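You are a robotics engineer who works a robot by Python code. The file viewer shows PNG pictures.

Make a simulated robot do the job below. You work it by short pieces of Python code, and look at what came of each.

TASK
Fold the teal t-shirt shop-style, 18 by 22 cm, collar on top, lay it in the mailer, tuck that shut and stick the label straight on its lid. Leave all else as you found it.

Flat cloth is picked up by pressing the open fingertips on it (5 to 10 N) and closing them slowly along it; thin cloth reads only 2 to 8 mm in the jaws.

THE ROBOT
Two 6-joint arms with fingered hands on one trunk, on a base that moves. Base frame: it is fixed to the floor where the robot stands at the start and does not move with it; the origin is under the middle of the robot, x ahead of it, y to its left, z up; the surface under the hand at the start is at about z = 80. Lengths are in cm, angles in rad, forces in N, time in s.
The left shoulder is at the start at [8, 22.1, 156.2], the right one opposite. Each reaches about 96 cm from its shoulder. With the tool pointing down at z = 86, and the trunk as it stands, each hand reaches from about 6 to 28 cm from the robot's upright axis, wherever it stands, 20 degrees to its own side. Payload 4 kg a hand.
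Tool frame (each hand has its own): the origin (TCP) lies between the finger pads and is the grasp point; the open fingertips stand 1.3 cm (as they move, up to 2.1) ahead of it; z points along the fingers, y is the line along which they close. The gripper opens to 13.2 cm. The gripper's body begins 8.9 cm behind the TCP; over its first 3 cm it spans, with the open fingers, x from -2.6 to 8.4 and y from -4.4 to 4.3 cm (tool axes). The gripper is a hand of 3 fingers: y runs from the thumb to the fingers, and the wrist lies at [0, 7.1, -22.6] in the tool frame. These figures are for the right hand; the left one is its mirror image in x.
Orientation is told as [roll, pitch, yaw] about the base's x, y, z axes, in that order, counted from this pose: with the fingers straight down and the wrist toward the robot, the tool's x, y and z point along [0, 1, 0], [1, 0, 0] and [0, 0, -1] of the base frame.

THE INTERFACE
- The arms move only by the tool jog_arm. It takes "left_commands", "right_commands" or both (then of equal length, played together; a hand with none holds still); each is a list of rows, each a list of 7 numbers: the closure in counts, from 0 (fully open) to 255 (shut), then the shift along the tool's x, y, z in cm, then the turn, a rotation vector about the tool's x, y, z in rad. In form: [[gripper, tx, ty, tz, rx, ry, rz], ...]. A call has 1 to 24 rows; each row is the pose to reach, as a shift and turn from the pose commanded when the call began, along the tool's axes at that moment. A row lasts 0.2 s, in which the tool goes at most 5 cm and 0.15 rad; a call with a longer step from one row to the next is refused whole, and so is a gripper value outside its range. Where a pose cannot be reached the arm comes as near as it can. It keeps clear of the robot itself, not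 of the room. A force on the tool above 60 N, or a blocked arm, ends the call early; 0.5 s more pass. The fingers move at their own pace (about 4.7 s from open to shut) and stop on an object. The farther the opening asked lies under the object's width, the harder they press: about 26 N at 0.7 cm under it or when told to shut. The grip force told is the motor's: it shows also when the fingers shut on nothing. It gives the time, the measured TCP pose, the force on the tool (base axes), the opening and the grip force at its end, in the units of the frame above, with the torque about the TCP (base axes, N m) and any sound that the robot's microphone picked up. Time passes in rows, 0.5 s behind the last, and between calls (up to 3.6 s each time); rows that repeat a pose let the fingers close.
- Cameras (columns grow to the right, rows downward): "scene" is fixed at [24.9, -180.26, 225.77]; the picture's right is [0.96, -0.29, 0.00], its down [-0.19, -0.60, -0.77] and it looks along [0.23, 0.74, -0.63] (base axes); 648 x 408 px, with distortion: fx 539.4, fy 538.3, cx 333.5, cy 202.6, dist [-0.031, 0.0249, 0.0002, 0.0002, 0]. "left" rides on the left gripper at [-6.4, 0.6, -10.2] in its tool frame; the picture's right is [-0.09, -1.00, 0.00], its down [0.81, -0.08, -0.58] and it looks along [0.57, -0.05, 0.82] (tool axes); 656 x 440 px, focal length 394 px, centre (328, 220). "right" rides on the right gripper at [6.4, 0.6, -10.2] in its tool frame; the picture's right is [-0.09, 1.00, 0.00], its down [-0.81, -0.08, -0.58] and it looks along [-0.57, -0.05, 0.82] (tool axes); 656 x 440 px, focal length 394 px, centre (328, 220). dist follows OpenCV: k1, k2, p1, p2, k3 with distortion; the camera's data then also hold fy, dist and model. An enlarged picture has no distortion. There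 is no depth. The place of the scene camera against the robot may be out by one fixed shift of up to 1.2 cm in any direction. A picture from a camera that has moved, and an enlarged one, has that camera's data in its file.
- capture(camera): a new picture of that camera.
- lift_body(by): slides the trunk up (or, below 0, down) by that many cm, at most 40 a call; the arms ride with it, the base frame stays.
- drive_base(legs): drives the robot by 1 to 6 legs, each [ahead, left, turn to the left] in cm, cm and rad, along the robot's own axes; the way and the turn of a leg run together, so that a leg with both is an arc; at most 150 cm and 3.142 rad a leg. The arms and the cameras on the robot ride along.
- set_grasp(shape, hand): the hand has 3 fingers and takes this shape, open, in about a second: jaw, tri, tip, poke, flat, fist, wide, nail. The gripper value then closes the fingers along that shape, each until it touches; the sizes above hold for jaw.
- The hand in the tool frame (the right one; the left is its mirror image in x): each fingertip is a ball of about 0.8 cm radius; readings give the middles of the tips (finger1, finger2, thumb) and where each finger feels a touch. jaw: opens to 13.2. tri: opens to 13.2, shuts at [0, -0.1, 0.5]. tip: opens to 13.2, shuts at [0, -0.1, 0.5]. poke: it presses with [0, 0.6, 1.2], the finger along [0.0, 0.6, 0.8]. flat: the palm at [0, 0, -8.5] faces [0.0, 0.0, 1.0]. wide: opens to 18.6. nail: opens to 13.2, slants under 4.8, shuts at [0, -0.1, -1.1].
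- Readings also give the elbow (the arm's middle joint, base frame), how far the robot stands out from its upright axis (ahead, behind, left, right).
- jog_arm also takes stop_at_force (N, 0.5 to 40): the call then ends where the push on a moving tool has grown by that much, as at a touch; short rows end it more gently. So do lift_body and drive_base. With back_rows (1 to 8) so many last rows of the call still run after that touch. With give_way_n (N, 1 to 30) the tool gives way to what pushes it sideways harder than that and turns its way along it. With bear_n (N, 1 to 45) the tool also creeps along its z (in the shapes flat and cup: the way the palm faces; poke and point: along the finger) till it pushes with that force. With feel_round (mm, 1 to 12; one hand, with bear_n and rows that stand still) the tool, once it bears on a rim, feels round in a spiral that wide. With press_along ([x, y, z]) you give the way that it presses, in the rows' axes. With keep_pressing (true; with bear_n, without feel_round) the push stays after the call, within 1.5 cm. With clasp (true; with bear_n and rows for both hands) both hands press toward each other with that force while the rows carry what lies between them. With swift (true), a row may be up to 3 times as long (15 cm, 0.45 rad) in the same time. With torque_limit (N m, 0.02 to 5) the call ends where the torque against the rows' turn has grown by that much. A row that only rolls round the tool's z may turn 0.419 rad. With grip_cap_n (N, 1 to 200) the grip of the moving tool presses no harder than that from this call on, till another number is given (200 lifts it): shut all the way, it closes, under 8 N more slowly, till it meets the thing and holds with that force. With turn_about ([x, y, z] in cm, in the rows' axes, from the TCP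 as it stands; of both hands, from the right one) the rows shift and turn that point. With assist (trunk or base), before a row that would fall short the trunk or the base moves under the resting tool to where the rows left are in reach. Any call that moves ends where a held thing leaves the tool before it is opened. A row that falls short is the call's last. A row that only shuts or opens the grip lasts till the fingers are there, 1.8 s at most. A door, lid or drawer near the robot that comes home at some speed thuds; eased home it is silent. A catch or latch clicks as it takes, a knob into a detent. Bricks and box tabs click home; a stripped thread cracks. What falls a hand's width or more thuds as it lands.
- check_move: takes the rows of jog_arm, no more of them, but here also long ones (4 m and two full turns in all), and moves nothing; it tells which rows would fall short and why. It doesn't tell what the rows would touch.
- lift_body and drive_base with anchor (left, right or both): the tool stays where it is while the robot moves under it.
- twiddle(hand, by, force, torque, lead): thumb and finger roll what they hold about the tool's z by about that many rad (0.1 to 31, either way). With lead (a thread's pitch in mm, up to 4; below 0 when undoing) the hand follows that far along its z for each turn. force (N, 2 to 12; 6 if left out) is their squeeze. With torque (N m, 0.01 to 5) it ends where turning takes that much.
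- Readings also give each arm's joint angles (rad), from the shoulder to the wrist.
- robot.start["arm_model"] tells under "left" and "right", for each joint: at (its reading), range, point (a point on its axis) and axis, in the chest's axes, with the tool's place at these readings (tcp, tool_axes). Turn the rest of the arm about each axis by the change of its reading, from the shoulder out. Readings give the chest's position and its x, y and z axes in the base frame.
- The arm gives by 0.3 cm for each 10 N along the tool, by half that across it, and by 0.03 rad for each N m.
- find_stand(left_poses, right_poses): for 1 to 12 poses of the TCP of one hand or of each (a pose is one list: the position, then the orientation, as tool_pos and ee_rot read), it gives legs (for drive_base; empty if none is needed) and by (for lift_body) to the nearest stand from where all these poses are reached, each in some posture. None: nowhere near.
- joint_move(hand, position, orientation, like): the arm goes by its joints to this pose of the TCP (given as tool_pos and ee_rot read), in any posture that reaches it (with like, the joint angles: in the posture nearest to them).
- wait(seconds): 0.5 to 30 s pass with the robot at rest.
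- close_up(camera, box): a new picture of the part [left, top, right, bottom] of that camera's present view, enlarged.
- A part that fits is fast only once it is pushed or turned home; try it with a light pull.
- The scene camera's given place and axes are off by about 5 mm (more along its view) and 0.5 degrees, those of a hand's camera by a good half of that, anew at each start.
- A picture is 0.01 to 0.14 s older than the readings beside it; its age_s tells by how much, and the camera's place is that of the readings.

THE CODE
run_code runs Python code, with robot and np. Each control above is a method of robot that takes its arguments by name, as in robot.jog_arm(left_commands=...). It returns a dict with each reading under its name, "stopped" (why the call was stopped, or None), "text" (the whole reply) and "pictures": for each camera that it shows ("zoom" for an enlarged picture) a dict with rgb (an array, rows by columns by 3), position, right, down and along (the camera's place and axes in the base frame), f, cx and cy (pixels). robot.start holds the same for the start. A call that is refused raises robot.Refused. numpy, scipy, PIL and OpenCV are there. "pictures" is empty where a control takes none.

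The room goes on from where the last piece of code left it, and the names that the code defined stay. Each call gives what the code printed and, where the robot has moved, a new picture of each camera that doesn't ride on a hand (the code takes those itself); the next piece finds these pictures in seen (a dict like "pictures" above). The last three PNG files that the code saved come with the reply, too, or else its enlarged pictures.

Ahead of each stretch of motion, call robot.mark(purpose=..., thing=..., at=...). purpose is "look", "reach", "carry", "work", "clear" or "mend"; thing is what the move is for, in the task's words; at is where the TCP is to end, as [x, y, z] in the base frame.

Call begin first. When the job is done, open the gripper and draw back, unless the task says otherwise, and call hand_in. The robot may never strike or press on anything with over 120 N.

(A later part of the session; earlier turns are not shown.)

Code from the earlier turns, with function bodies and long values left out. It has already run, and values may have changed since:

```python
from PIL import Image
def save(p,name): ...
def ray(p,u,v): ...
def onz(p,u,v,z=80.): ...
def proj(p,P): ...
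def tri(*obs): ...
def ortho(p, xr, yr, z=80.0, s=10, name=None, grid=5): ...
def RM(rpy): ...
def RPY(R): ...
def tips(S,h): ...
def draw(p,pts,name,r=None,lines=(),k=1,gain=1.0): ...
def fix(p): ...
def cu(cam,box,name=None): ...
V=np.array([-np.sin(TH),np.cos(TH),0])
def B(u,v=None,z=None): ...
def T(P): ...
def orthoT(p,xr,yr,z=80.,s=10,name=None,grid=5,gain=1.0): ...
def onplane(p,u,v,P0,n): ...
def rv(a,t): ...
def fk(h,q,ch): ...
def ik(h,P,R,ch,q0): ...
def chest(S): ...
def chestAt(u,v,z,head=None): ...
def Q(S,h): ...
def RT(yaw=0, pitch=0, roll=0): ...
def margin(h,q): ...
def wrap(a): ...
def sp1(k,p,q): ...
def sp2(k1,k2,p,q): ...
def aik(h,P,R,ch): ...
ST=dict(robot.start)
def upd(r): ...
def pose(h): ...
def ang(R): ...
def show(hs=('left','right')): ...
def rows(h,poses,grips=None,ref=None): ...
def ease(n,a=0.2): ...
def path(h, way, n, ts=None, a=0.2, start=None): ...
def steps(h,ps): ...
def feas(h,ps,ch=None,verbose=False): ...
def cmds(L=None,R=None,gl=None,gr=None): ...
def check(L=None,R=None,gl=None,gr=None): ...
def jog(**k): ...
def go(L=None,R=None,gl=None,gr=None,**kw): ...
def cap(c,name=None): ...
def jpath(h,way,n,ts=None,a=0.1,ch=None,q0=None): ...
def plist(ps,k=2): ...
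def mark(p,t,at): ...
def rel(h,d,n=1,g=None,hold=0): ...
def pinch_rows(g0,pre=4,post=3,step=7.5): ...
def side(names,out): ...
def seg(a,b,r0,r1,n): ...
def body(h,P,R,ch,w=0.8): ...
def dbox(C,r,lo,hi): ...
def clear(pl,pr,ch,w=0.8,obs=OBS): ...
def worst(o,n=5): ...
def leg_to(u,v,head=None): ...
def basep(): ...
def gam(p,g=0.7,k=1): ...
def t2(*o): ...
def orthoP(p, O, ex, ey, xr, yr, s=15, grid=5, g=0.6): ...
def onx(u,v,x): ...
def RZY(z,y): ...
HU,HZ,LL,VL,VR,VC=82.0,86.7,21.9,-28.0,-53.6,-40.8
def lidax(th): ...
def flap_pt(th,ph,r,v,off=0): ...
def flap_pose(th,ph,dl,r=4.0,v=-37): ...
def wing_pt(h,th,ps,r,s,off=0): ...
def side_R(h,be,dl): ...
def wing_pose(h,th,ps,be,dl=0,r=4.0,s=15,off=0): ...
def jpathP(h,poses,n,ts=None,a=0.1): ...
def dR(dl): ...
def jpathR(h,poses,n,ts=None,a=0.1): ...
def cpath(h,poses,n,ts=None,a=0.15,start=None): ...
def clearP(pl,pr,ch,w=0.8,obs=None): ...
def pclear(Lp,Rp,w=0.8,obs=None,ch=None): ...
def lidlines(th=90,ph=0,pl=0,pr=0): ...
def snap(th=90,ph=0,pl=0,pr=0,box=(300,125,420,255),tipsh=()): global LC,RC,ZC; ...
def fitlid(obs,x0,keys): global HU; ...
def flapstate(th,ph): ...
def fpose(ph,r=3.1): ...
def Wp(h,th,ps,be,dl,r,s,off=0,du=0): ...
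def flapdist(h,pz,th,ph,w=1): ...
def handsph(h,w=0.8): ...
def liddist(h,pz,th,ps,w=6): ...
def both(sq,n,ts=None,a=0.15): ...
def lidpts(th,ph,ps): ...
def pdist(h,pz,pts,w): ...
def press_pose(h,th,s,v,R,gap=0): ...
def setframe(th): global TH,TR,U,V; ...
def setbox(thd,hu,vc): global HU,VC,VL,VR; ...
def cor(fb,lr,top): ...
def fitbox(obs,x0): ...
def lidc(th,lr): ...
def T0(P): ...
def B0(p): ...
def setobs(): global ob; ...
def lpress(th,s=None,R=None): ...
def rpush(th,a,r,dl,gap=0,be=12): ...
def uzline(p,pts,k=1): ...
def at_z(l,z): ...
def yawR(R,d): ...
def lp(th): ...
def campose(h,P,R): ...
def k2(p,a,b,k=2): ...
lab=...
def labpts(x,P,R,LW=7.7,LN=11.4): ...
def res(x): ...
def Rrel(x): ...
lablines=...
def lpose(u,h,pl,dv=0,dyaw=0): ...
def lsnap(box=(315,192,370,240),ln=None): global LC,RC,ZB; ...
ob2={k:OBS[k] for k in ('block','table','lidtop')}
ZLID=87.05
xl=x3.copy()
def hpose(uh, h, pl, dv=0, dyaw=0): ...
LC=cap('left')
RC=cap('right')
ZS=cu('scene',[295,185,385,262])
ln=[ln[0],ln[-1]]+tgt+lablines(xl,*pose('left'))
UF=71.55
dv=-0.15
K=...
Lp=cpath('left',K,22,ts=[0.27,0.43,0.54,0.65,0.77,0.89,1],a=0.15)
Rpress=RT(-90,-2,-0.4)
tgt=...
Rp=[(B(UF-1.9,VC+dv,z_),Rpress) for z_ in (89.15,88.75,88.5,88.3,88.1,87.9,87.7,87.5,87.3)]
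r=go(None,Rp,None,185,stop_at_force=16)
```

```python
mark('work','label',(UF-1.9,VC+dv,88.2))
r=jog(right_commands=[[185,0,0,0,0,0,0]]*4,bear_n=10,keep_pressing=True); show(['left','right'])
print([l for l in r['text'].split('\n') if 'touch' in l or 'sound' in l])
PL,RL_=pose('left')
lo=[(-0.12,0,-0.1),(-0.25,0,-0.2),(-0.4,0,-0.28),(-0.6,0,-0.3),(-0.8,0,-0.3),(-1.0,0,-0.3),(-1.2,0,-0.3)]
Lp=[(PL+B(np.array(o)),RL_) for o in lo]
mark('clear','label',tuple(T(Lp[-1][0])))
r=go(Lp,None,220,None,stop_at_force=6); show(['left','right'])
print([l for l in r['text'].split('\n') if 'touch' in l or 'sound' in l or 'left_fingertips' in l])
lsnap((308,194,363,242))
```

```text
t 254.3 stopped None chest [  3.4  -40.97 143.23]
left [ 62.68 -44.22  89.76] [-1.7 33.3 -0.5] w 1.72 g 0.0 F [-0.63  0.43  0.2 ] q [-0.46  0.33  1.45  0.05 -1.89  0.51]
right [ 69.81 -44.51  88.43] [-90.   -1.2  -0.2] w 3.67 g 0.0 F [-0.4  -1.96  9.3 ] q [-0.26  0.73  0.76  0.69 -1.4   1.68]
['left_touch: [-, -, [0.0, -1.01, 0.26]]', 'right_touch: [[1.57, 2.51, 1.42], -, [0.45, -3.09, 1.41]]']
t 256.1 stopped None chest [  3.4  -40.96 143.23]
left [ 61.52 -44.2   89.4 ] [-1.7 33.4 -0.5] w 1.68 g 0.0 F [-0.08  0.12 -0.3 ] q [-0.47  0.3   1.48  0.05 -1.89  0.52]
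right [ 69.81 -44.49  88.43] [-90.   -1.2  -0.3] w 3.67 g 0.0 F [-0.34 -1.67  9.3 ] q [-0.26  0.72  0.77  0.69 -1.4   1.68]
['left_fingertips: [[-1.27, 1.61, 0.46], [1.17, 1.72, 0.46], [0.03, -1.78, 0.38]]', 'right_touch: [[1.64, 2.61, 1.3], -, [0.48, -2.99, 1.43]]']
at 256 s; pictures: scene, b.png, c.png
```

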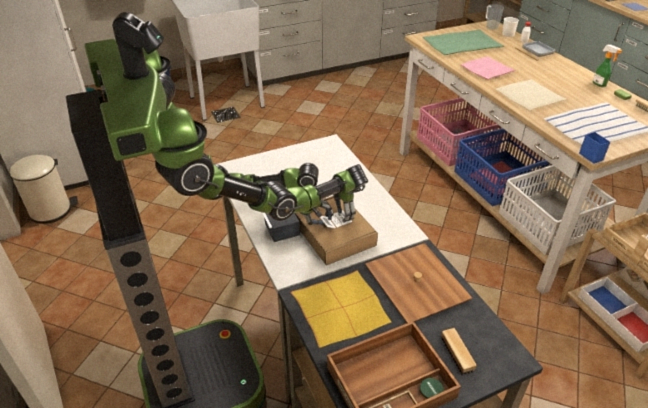

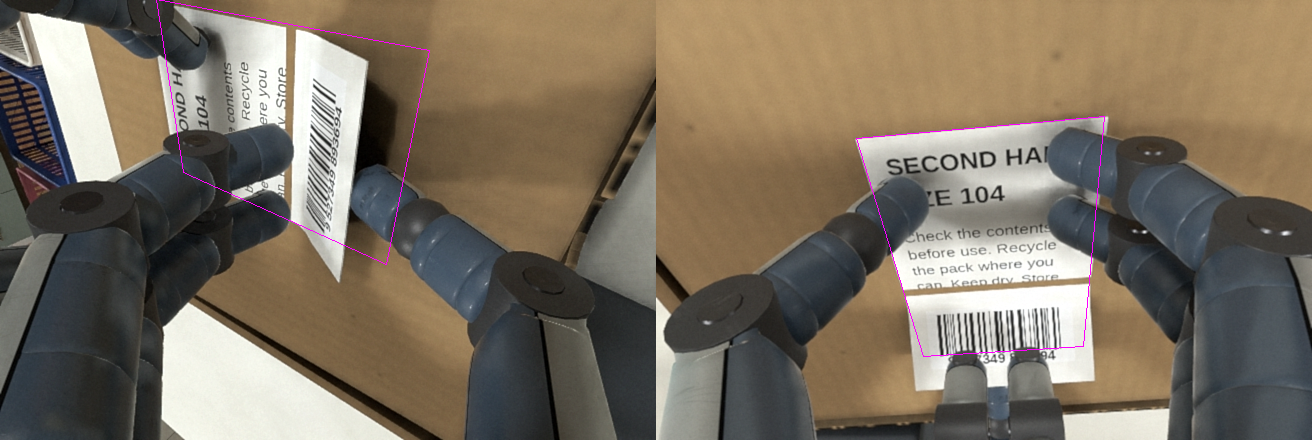

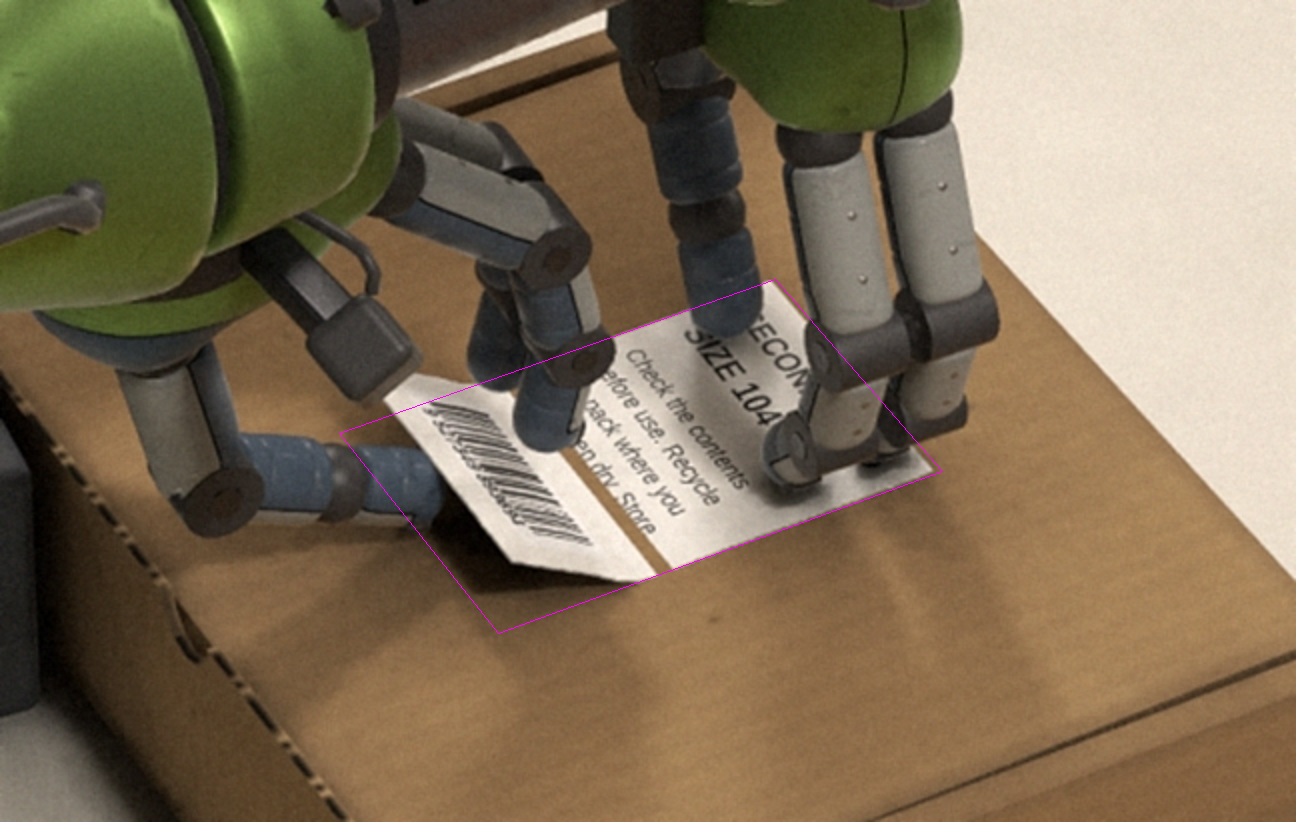

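```python
PL,RL_=pose('left')
def pit(R,d): return rv(V,-np.radians(d))@R
Lp=cpath('left',[(PL+B(-1.3,0,0.05),pit(RL_,1.5)),(PL+B(-2.8,0,0.5),pit(RL_,4))],7,a=0.1)
print(feas('left',Lp).round(2),T(Lp[-1][1][:,2]).round(2)); 
mark('clear','label',tuple(T(Lp[-1][0])))
r=go(Lp,None,220,None,stop_at_force=4); show(['left','right'])
print([l for l in r['text'].split('\n') if 'touch' in l or 'sound' in l or 'left_fingertips' in l])
lsnap((308,194,363,242))
```

```text
[0.13 0.13 0.13 0.14 0.14 0.14 0.15] [ 0.61 -0.01 -0.79]
t 258.0 stopped None chest [  3.38 -40.96 143.23]
left [ 58.72 -44.16  89.94] [-1.8 37.2 -0.5] w 1.68 g 0.1 F [0.82 0.04 0.3 ] q [-0.52  0.21  1.62  0.02 -1.87  0.56]
right [ 69.81 -44.49  88.44] [-90.   -1.2  -0.2] w 3.67 g 0.1 F [-0.42 -1.55  9.7 ] q [-0.26  0.72  0.76  0.69 -1.4   1.68]
['left_fingertips: [[-1.27, 1.61, 0.46], [1.17, 1.72, 0.46], [0.03, -1.78, 0.38]]', 'right_touch: [[1.61, 2.56, 1.39], -, [0.5, -3.04, 1.46]]']
at 258 s; pictures: scene, b.png, c.png
```

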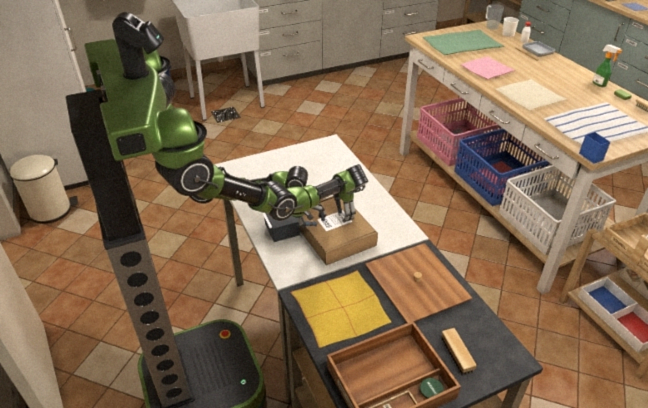

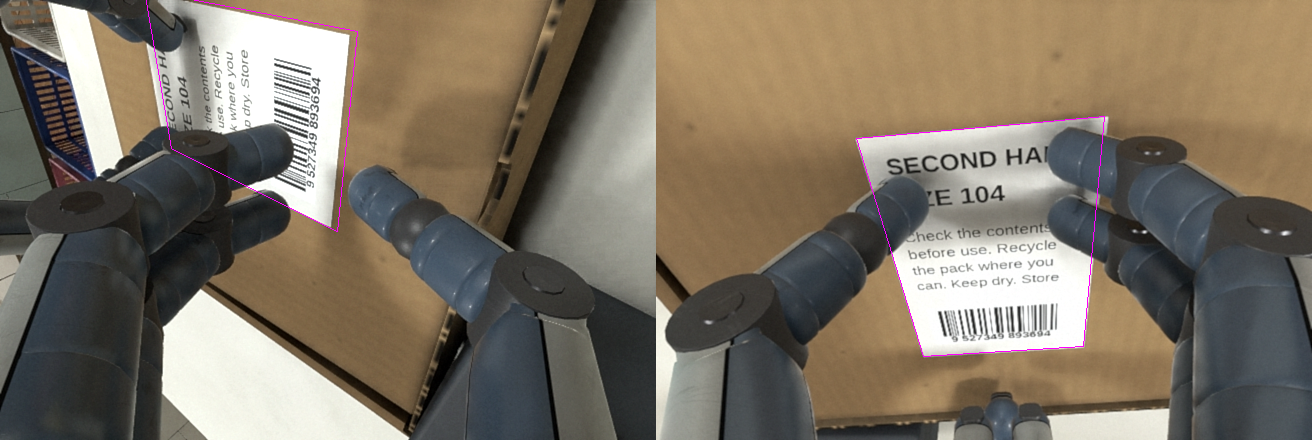

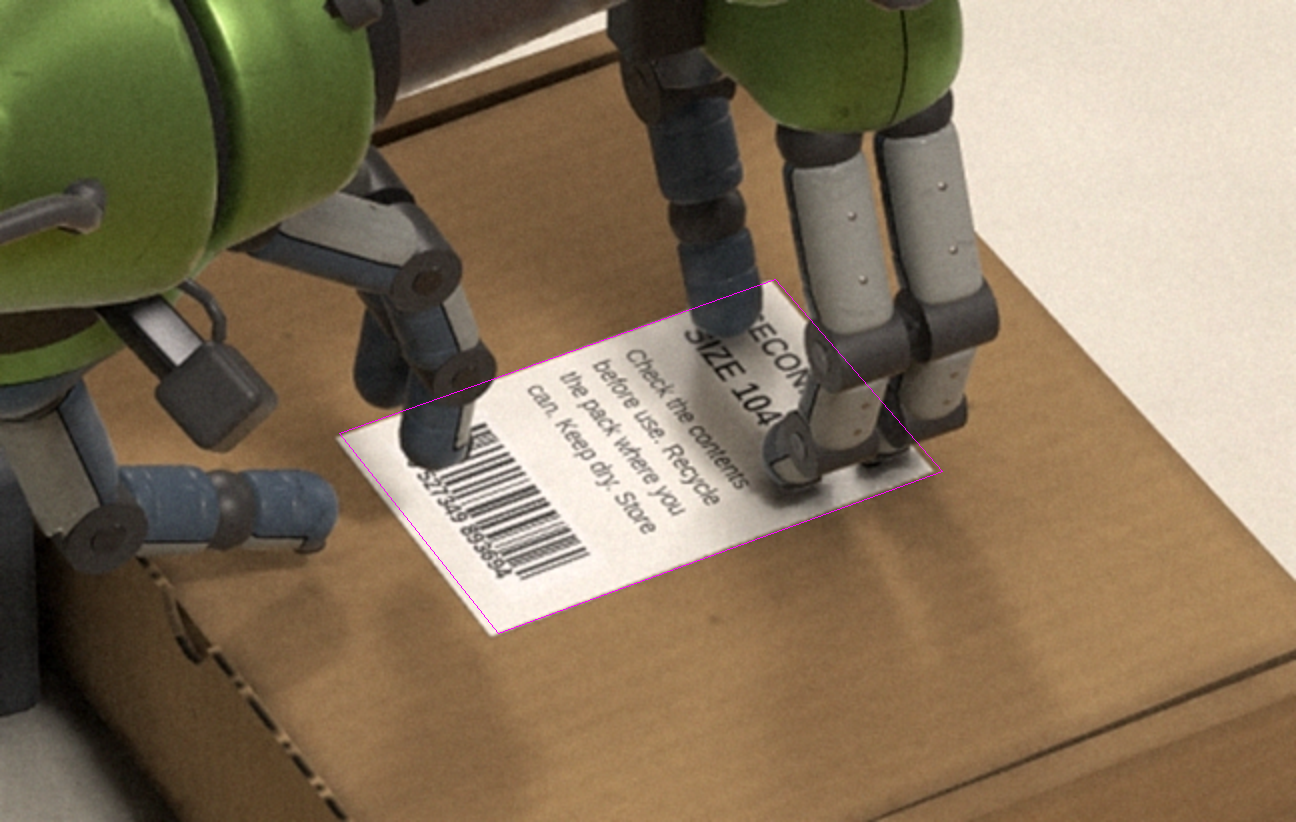

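```python
PL,RL_=pose('left')
Lp=cpath('left',[(B(56,-41.5,93.5),yawR(dR(44),-3)),(B(51,-32,98.5),yawR(dR(30),-6)),(B(48.5,-20,101),yawR(dR(22),-8))],14,ts=[0.28,0.64,1],a=0.25)
Rpress=RT(-90,1,-0.4)
Rp=cpath('right',[(B(69.7,VC+dv,89.3),RT(-90,-1,-0.4)),(B(67.9,VC+dv,89.8),RT(-90,0,-0.4)),(B(66.1,VC+dv,89.4),Rpress),(B(65.85,VC+dv,88.7),Rpress)],14,ts=[0.28,0.55,0.8,1],a=0.15)
gl=[float(g) for g in np.r_[220,220,215,np.linspace(205,75,11)]]
pclear(Lp[:4],Rp[:4],2.5,ob2); pclear(Lp[4:],Rp[4:],6,ob2); print(feas('left',Lp).round(2))
r=check(Lp,Rp,gl,185)
if 'every row' in r['text']:
    mark('work','label',(65.85,VC+dv,88.3))
    r=go(Lp,Rp,gl,185); show(['left','right'])
    r=jog(right_commands=[[185,0,0,0,0,0,0]]*6,bear_n=13); show(['right'])
    print([l for l in r['text'].split('\n') if 'touch' in l or 'sound' in l])
    lsnap((300,190,380,258))
```

```text
{'Rlidtop': 0.3, 'Llidtop': 0.8, 'qL': 1.4, 'hh': 1.8, 'Lblock': 4.1, 'qR': 6.0, 'Rtable': 6.8} [1.79 0.05] [0.25 0.  ]
{'Rlidtop': 0.4, 'qL': 1.5, 'Lblock': 3.1, 'Llidtop': 3.4, 'qR': 5.3, 'hh': 6.1, 'Rtable': 6.9} [6.33 0.19] [1.05 0.01]
[0.14 0.15 0.15 0.17 0.19 0.22 0.26 0.32 0.27 0.22 0.18 0.16 0.15 0.15]
every row is in reach
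left fingertips at the last pose, as now bent (base frame): [[52.6, -11.1, 102.2], [52.5, -8.8, 102.2], [51.2, -10.0, 99.1]]
right fingertips at the last pose, as now bent (base frame): [[75.0, -32.9, 87.8], [72.6, -33.4, 87.7], [72.7, -28.0, 87.8]]
t 261.5 stopped None chest [  3.35 -40.87 143.23]
left [ 48.47 -19.98 100.94] [-20.3  66.9 -18.8] w 9.3 g 0.0 F [0.53 1.12 0.5 ] q [ 0.16 -0.54  2.42  0.11 -1.4  -0.23]
right [ 65.66 -44.55  88.38] [-90.    0.2  -0.5] w 3.59 g 0.1 F [ 0.61 -0.53  2.1 ] q [-0.27  0.54  1.08  0.68 -1.48  1.77]
t 263.4 stopped None chest [  3.22 -40.84 143.23]
right [ 65.74 -44.44  88.19] [-89.9   0.6  -0.2] w 3.21 g 2.1 F [-0.61  0.02 10.8 ] q [-0.27  0.54  1.07  0.68 -1.46  1.76]
['right_touch: [[1.37, 2.15, 1.27], [-0.9, 1.87, 1.35], [0.26, -2.29, 1.42]]']
at 263 s; pictures: scene, b.png, c.png
```

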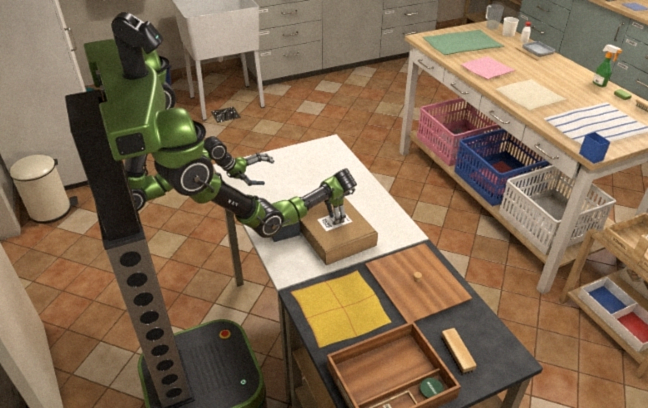

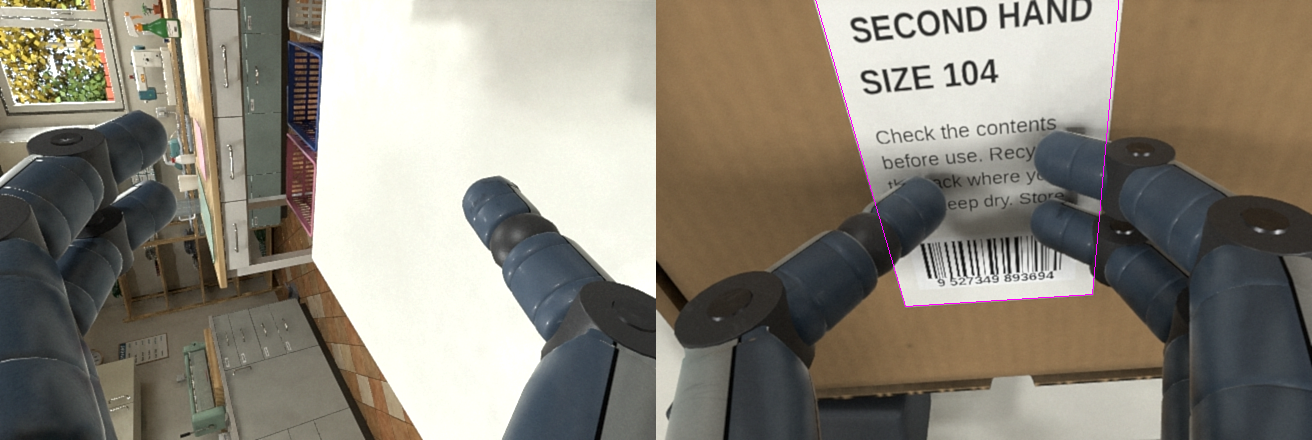

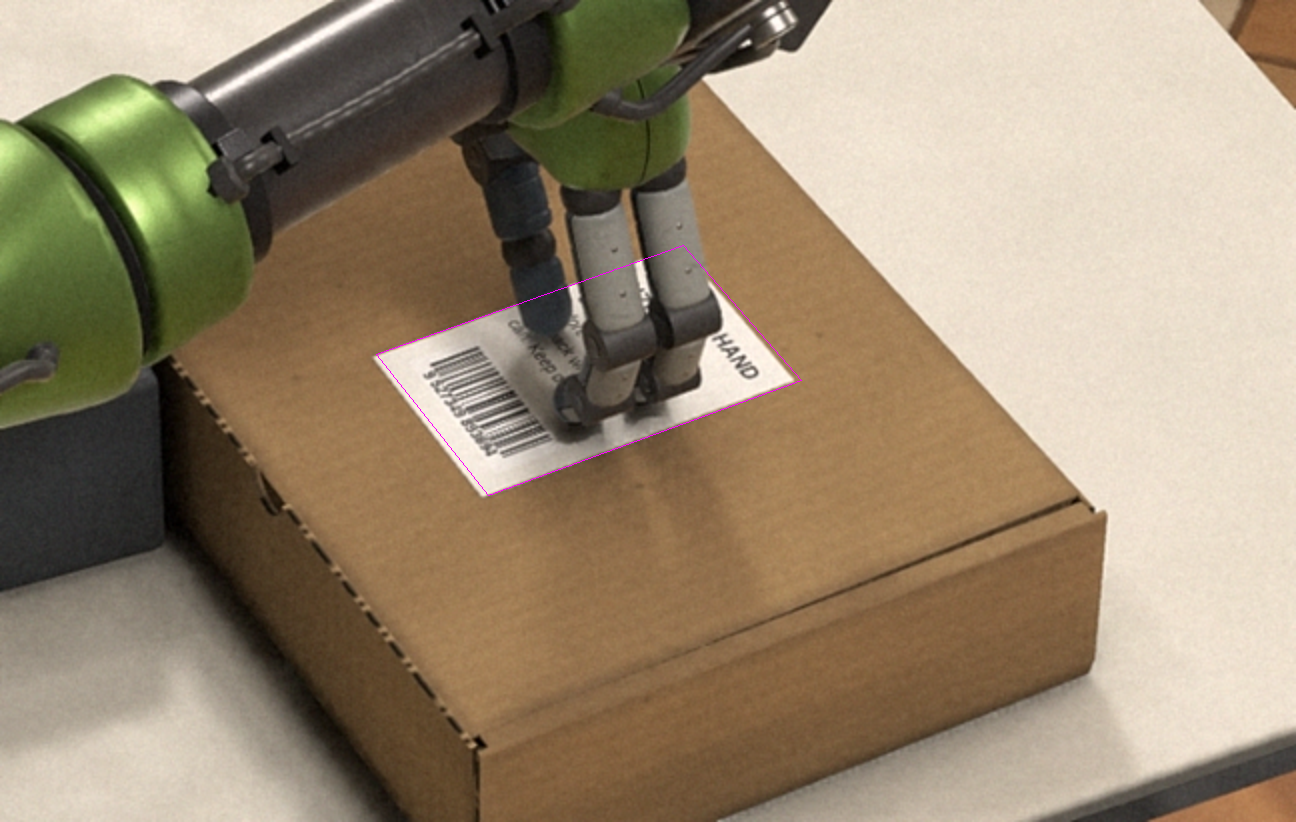

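```python
Rp=cpath('right',[(B(65.7,VC+dv,89.4),Rpress),(B(64.0,VC+dv,90.0),Rpress),(B(62.3,VC+dv,89.6),Rpress),(B(62.05,VC+dv,89.0),Rpress)],8,ts=[0.28,0.55,0.8,1],a=0.15)
mark('work','label',(62.05,VC+dv,88.2))
r=go(None,Rp,None,185); show(['right'])
r=jog(right_commands=[[185,0,0,0,0,0,0]]*8,bear_n=13); show(['right'])
print([l for l in r['text'].split('\n') if 'touch' in l or 'sound' in l])
lsnap((300,190,380,258))
```

```text
t 264.7 stopped stopped in row 5 (right hand): the held thing left the tool; the commanded pose is now the measured one chest [  3.35 -40.88 143.22]
right [ 64.22 -44.68  89.46] [-90.    0.9  -0.6] w 3.71 g 0.0 F [-0.61 -0.49 -0.2 ] q [-0.28  0.48  1.21  0.67 -1.52  1.8 ]
t 266.7 stopped None chest [  3.13 -40.89 143.23]
right [ 64.28 -44.64  88.31] [-89.9   1.   -0.1] w 3.43 g 0.0 F [-3.36 -2.48 14.  ] q [-0.28  0.49  1.16  0.68 -1.48  1.77]
['right_touch: [[1.17, 2.6, 1.46], [-1.12, 2.51, 1.47], [-0.01, -2.92, 1.46]]']
at 267 s; pictures: scene, b.png, c.png
```

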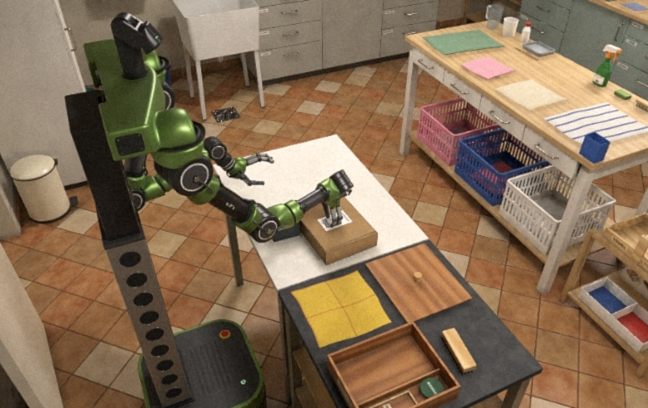

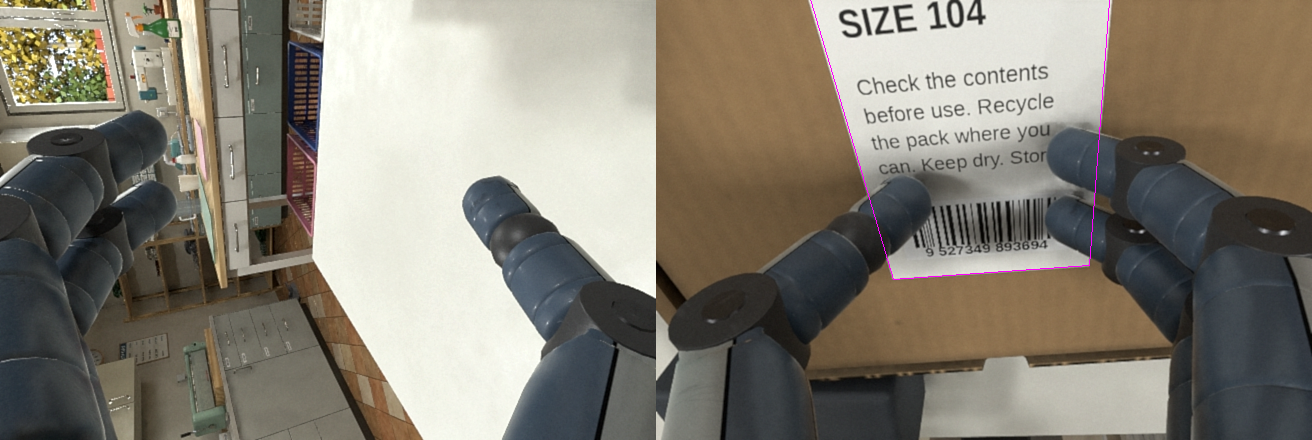

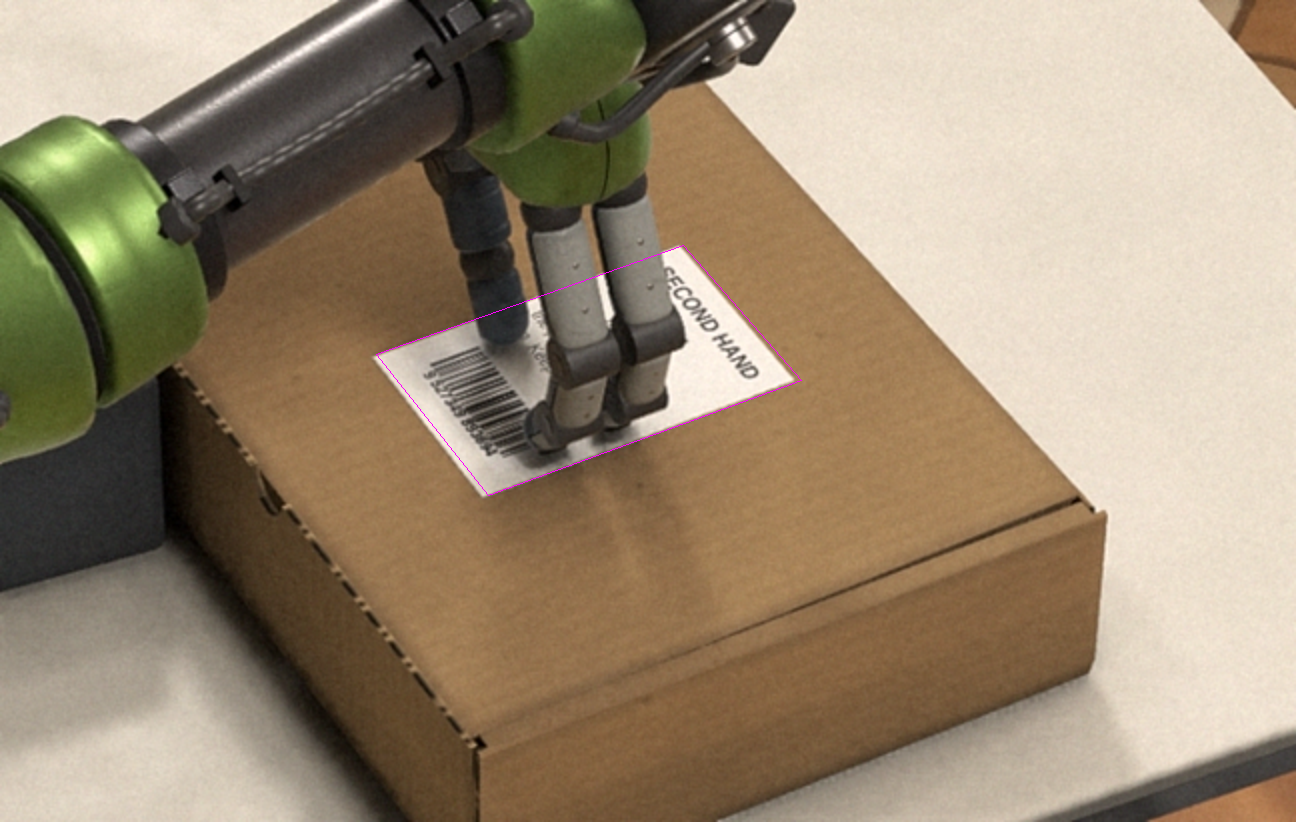

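```python
mark('work','label',(61.9,VC+dv,88.2))
Rp=cpath('right',[(B(64.25,VC+dv,89.4),Rpress),(B(63.1,VC+dv,89.8),Rpress),(B(62.1,VC+dv,89.5),Rpress),(B(61.95,VC+dv,89.1),Rpress)],7,ts=[0.3,0.58,0.82,1],a=0.15)
r=go(None,Rp,None,185); show(['right'])
if abs(T(pose('right')[0])[0]-61.9)>0.5:
    r=go(None,cpath('right',[(B(61.9,VC+dv,88.9),Rpress)],3),None,185); show(['right'])
r=jog(right_commands=[[185,0,0,0,0,0,0]]*8,bear_n=13); show(['right'])
print([l for l in r['text'].split('\n') if 'touch' in l or 'sound' in l])
lsnap((300,190,380,258))
```

```text
t 268.7 stopped None chest [  3.36 -40.87 143.22]
right [ 61.93 -44.58  88.45] [-89.9   0.8  -0.6] w 3.57 g 0.0 F [ 0.47 -0.71 -0.5 ] q [-0.29  0.42  1.28  0.67 -1.52  1.82]
t 270.9 stopped None chest [  3.13 -40.86 143.23]
right [ 61.94 -44.49  88.26] [-89.8   1.   -0.1] w 3.49 g 0.0 F [-3.59 -0.6  14.  ] q [-0.29  0.42  1.27  0.67 -1.51  1.81]
['right_touch: [[1.33, 2.57, 1.47], -, [0.08, -2.87, 1.5]]']
at 271 s; pictures: scene, b.png, c.png
```

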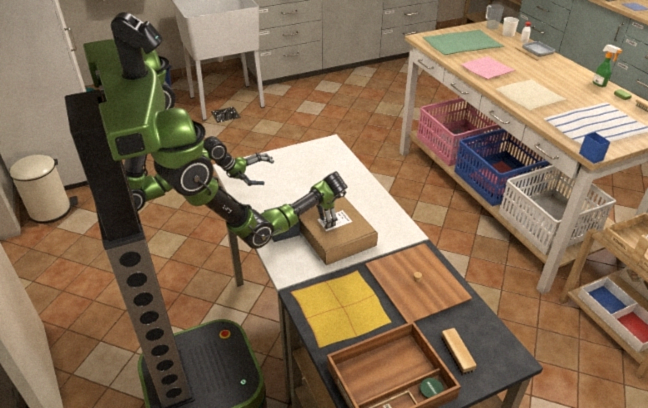

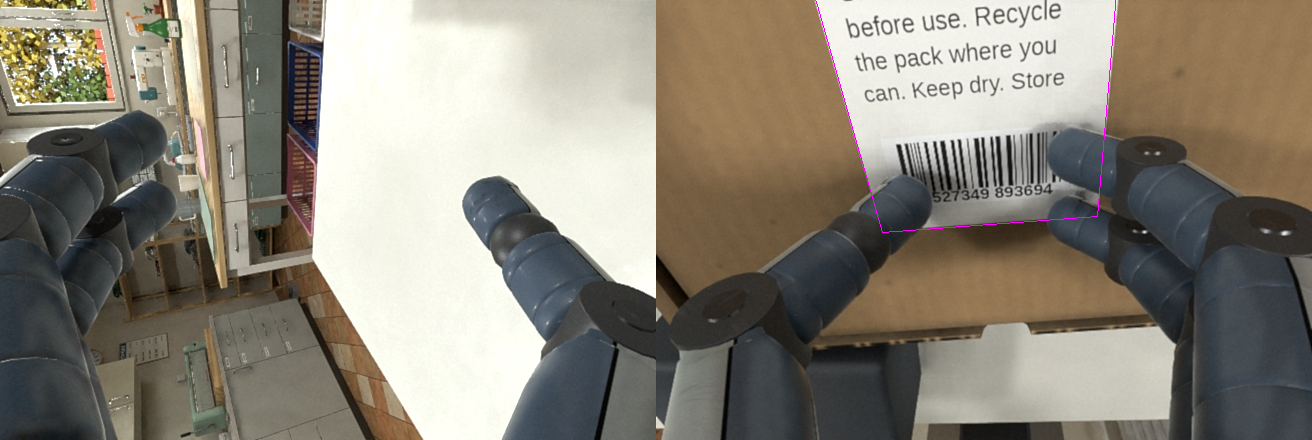

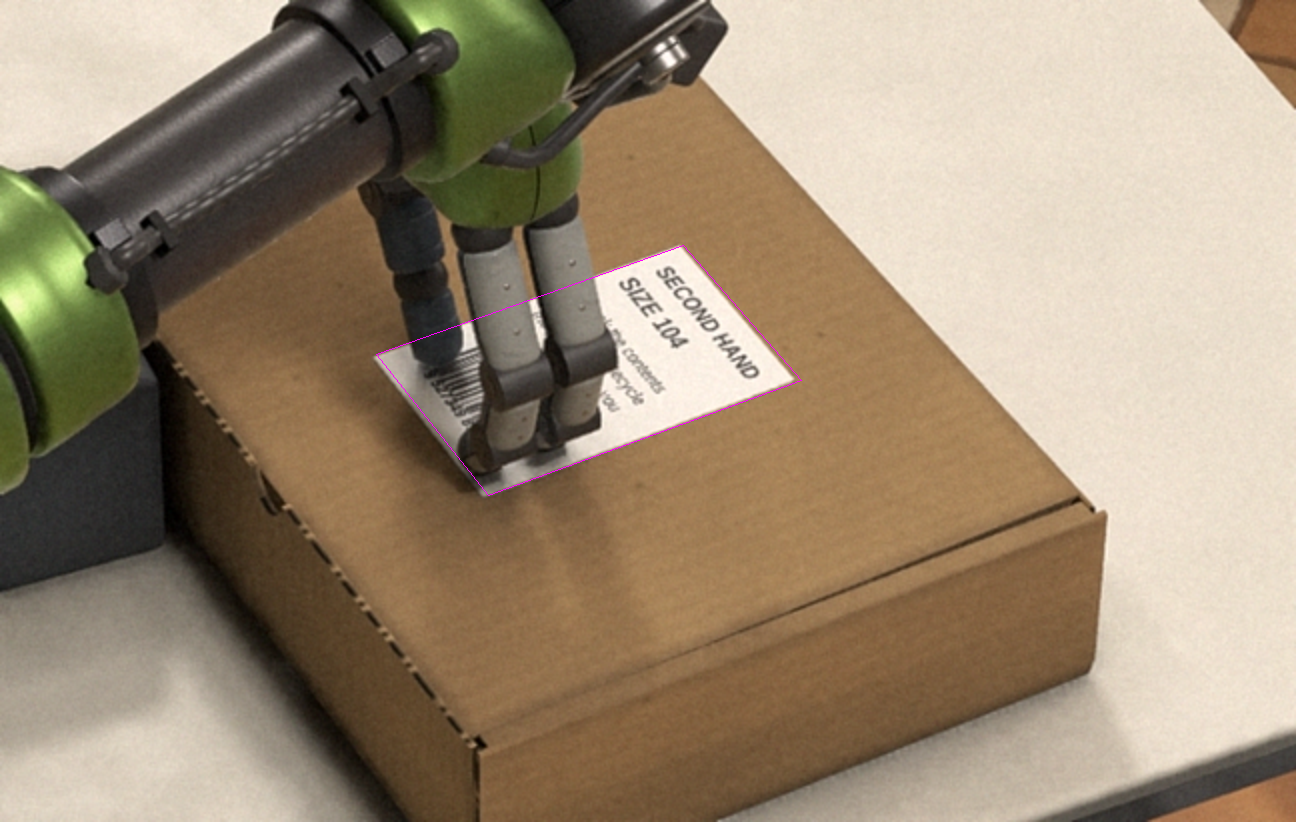

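```python
Rp=cpath('right',[(B(61.9,VC-0.3,92),RT(-90,2,0)),(B(60,-49,99),RT(-88,14,3)),(B(56,-58,104),RT(-84,30,8))],15,ts=[0.25,0.62,1],a=0.25)
gr=[float(g) for g in np.r_[185,185,180,np.linspace(165,0,12)]]
Lp=[pose('left')]*15; gl=[float(g) for g in np.r_[np.linspace(70,0,8),[0]*7]]
print(feas('right',Rp).round(2)); pclear(Lp[4:],Rp[4:],10,ob2)
r=check(Lp,Rp,gl,gr)
if 'every row' in r['text']:
    mark('clear','mailer',tuple(T(Rp[-1][0])))
    r=go(Lp,Rp,gl,gr); show(['left','right'])
    RC=cap('right'); ZB=cu('scene',[285,185,390,268]); draw(ZB,[],'c.png',k=2,gain=1.1); draw(RC,[],'b.png',k=2)
    orthoT(ZB,(50,82),(-62,-26),z=87.0,s=24,name='d.png',grid=2)
```

```text
[0.5  0.48 0.46 0.44 0.42 0.4  0.38 0.35 0.33 0.32 0.31 0.3  0.29 0.28
 0.28]
{'qL': 1.5, 'qR': 2.8, 'Rlidtop': 4.5, 'Rblock': 8.2, 'Lblock': 9.2, 'Rtable': 11.0, 'Ltable': 14.1} [0. 0.] [4.57 0.06]
every row is in reach
left fingertips at the last pose, as now bent (base frame): [[54.1, -11.1, 105.8], [53.9, -8.7, 105.8], [49.7, -10.1, 95.6]]
right fingertips at the last pose, as now bent (base frame): [[68.4, -47.7, 103.5], [66.4, -48.2, 102.2], [65.8, -43.0, 103.3]]
t 274.5 stopped None chest [  3.29 -40.93 143.22]
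left [ 48.47 -20.04 100.97] [-20.3  66.9 -18.8] w 13.19 g 0.0 F [ 0.47 -0.2   0.8 ] q [ 0.16 -0.54  2.42  0.11 -1.4  -0.23]
right [ 55.95 -57.85 103.5 ] [-84.3  30.    7.2] w 13.19 g 0.0 F [-0.27  0.16  1.4 ] q [ 0.05  0.04  2.14  0.87 -1.72  1.54]
at 274 s; pictures: scene, c.png, b.png, d.png
```

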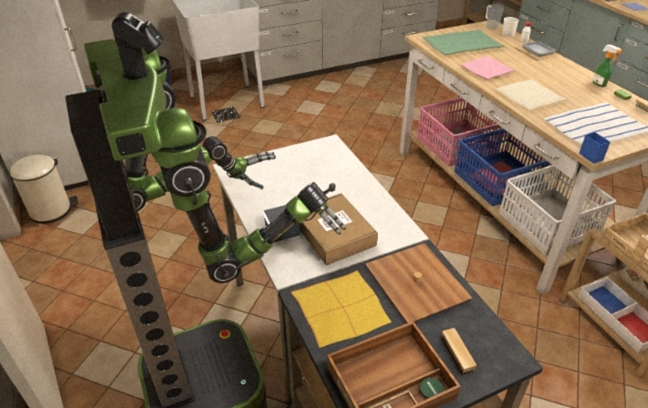

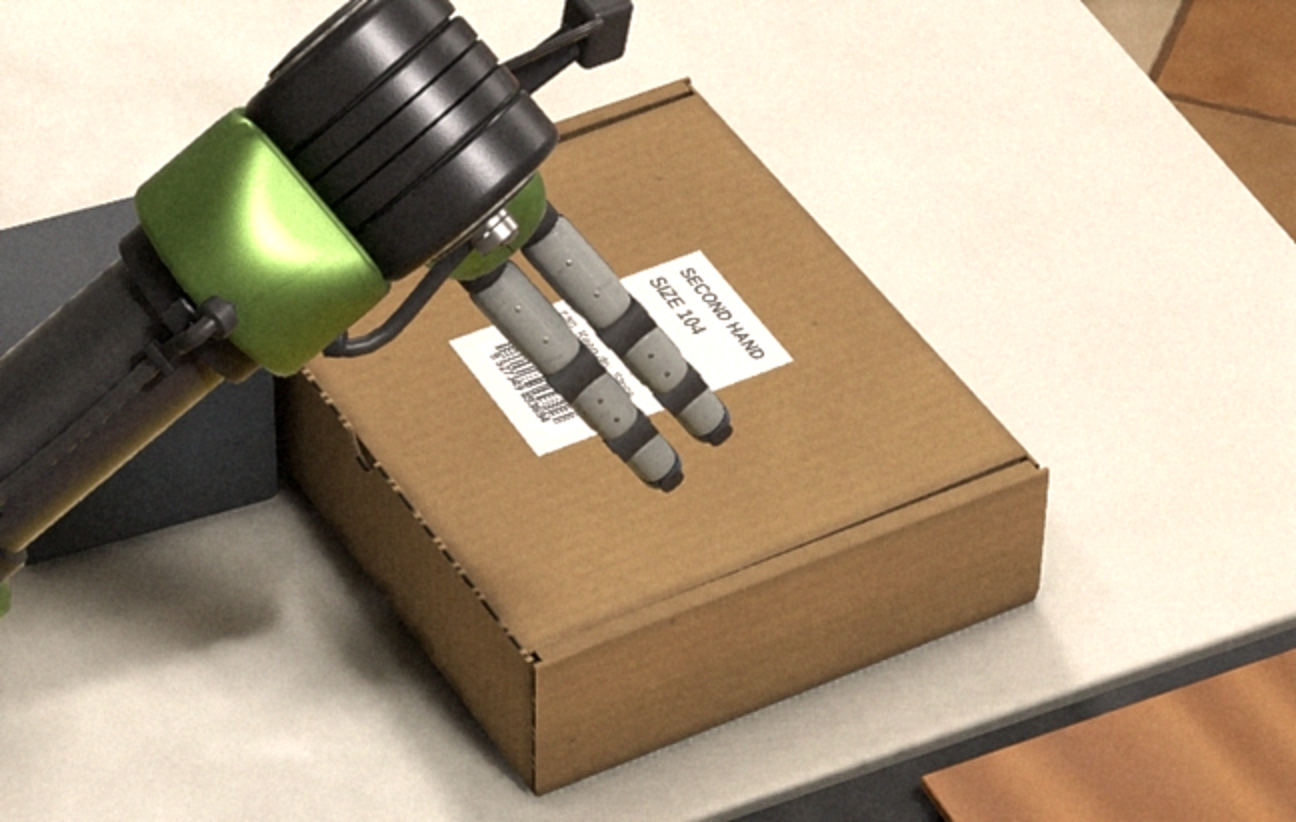

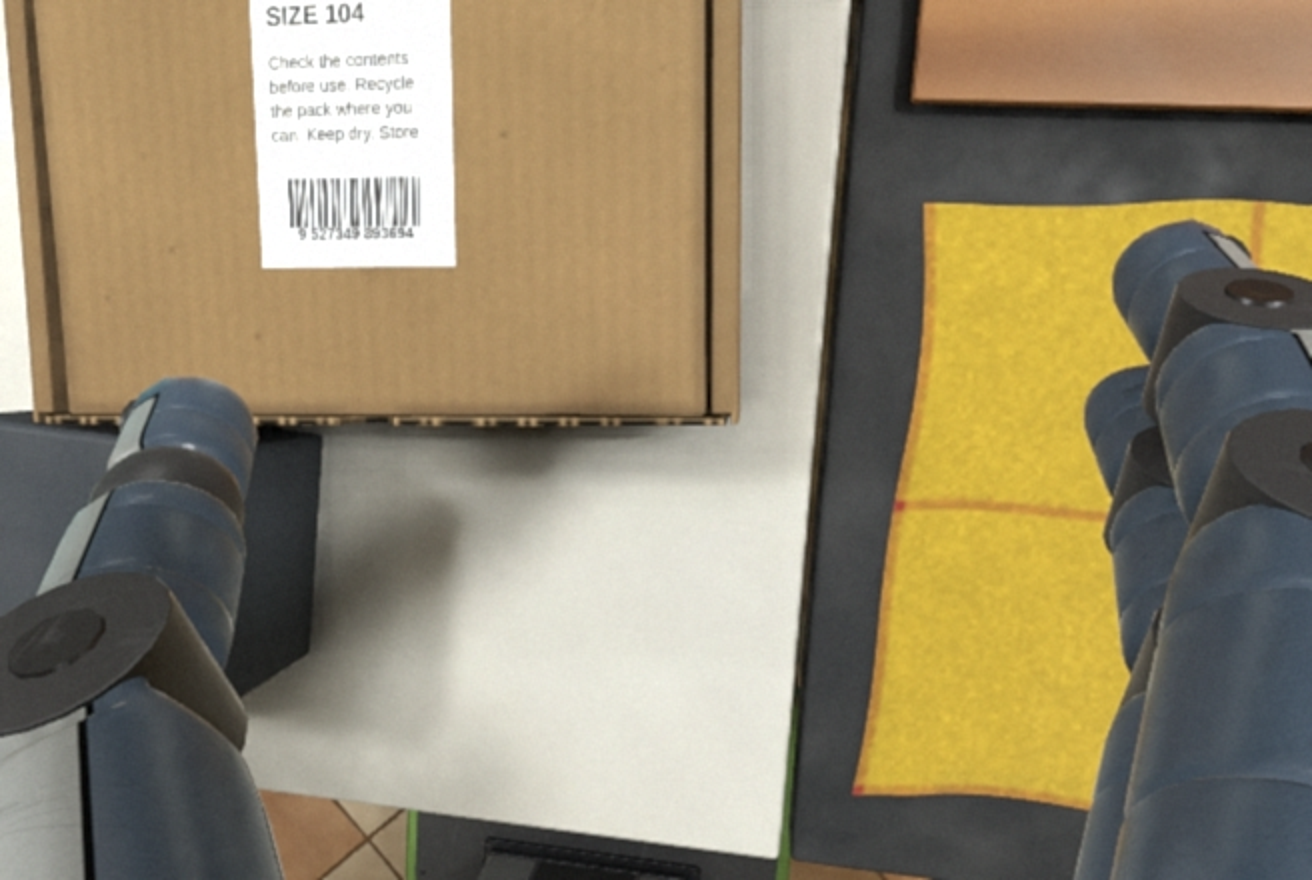

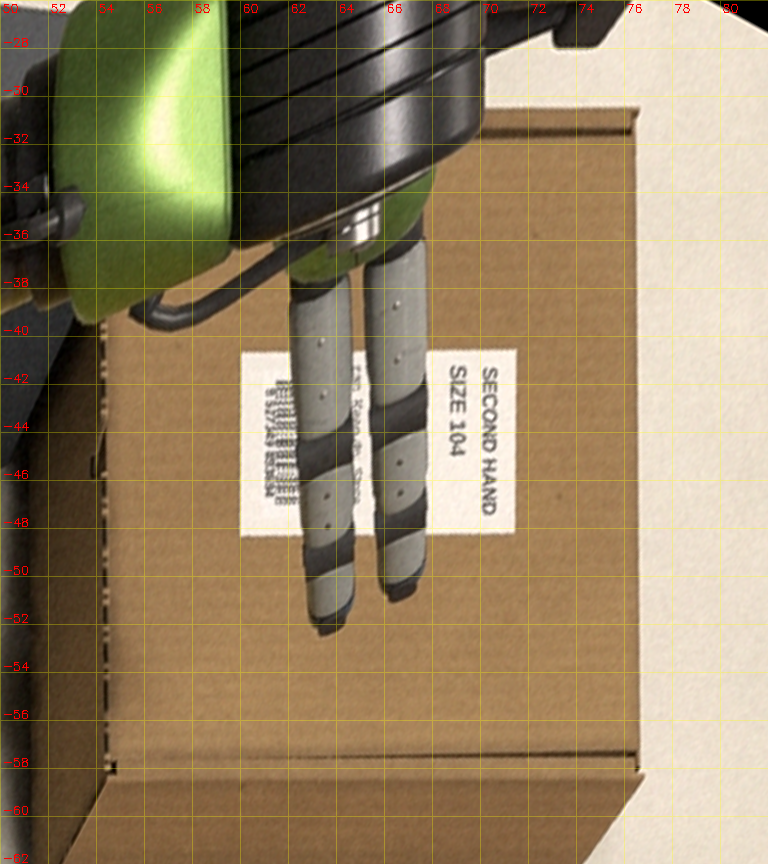

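```python
S0=robot.start['pictures']['scene']; S1=cap('scene')
a=Image.fromarray(np.asarray(S0['rgb']).astype(np.uint8)).crop((200,110,560,408)).resize((720,596),Image.BICUBIC); b=Image.fromarray(np.asarray(S1['rgb']).astype(np.uint8)).crop((200,110,560,408)).resize((720,596),Image.BICUBIC)
im=Image.new('RGB',(1440,596)); im.paste(a,(0,0)); im.paste(b,(720,0)); im.save('b.png')
z=cu('scene',[300,222,345,266]); draw(z,[],'c.png',k=2,gain=1.3)
z=cu('right',[0,90,400,240]); draw(z,[],'d.png',k=2)
```

```text
at 274 s; pictures: b.png, c.png, d.png
```

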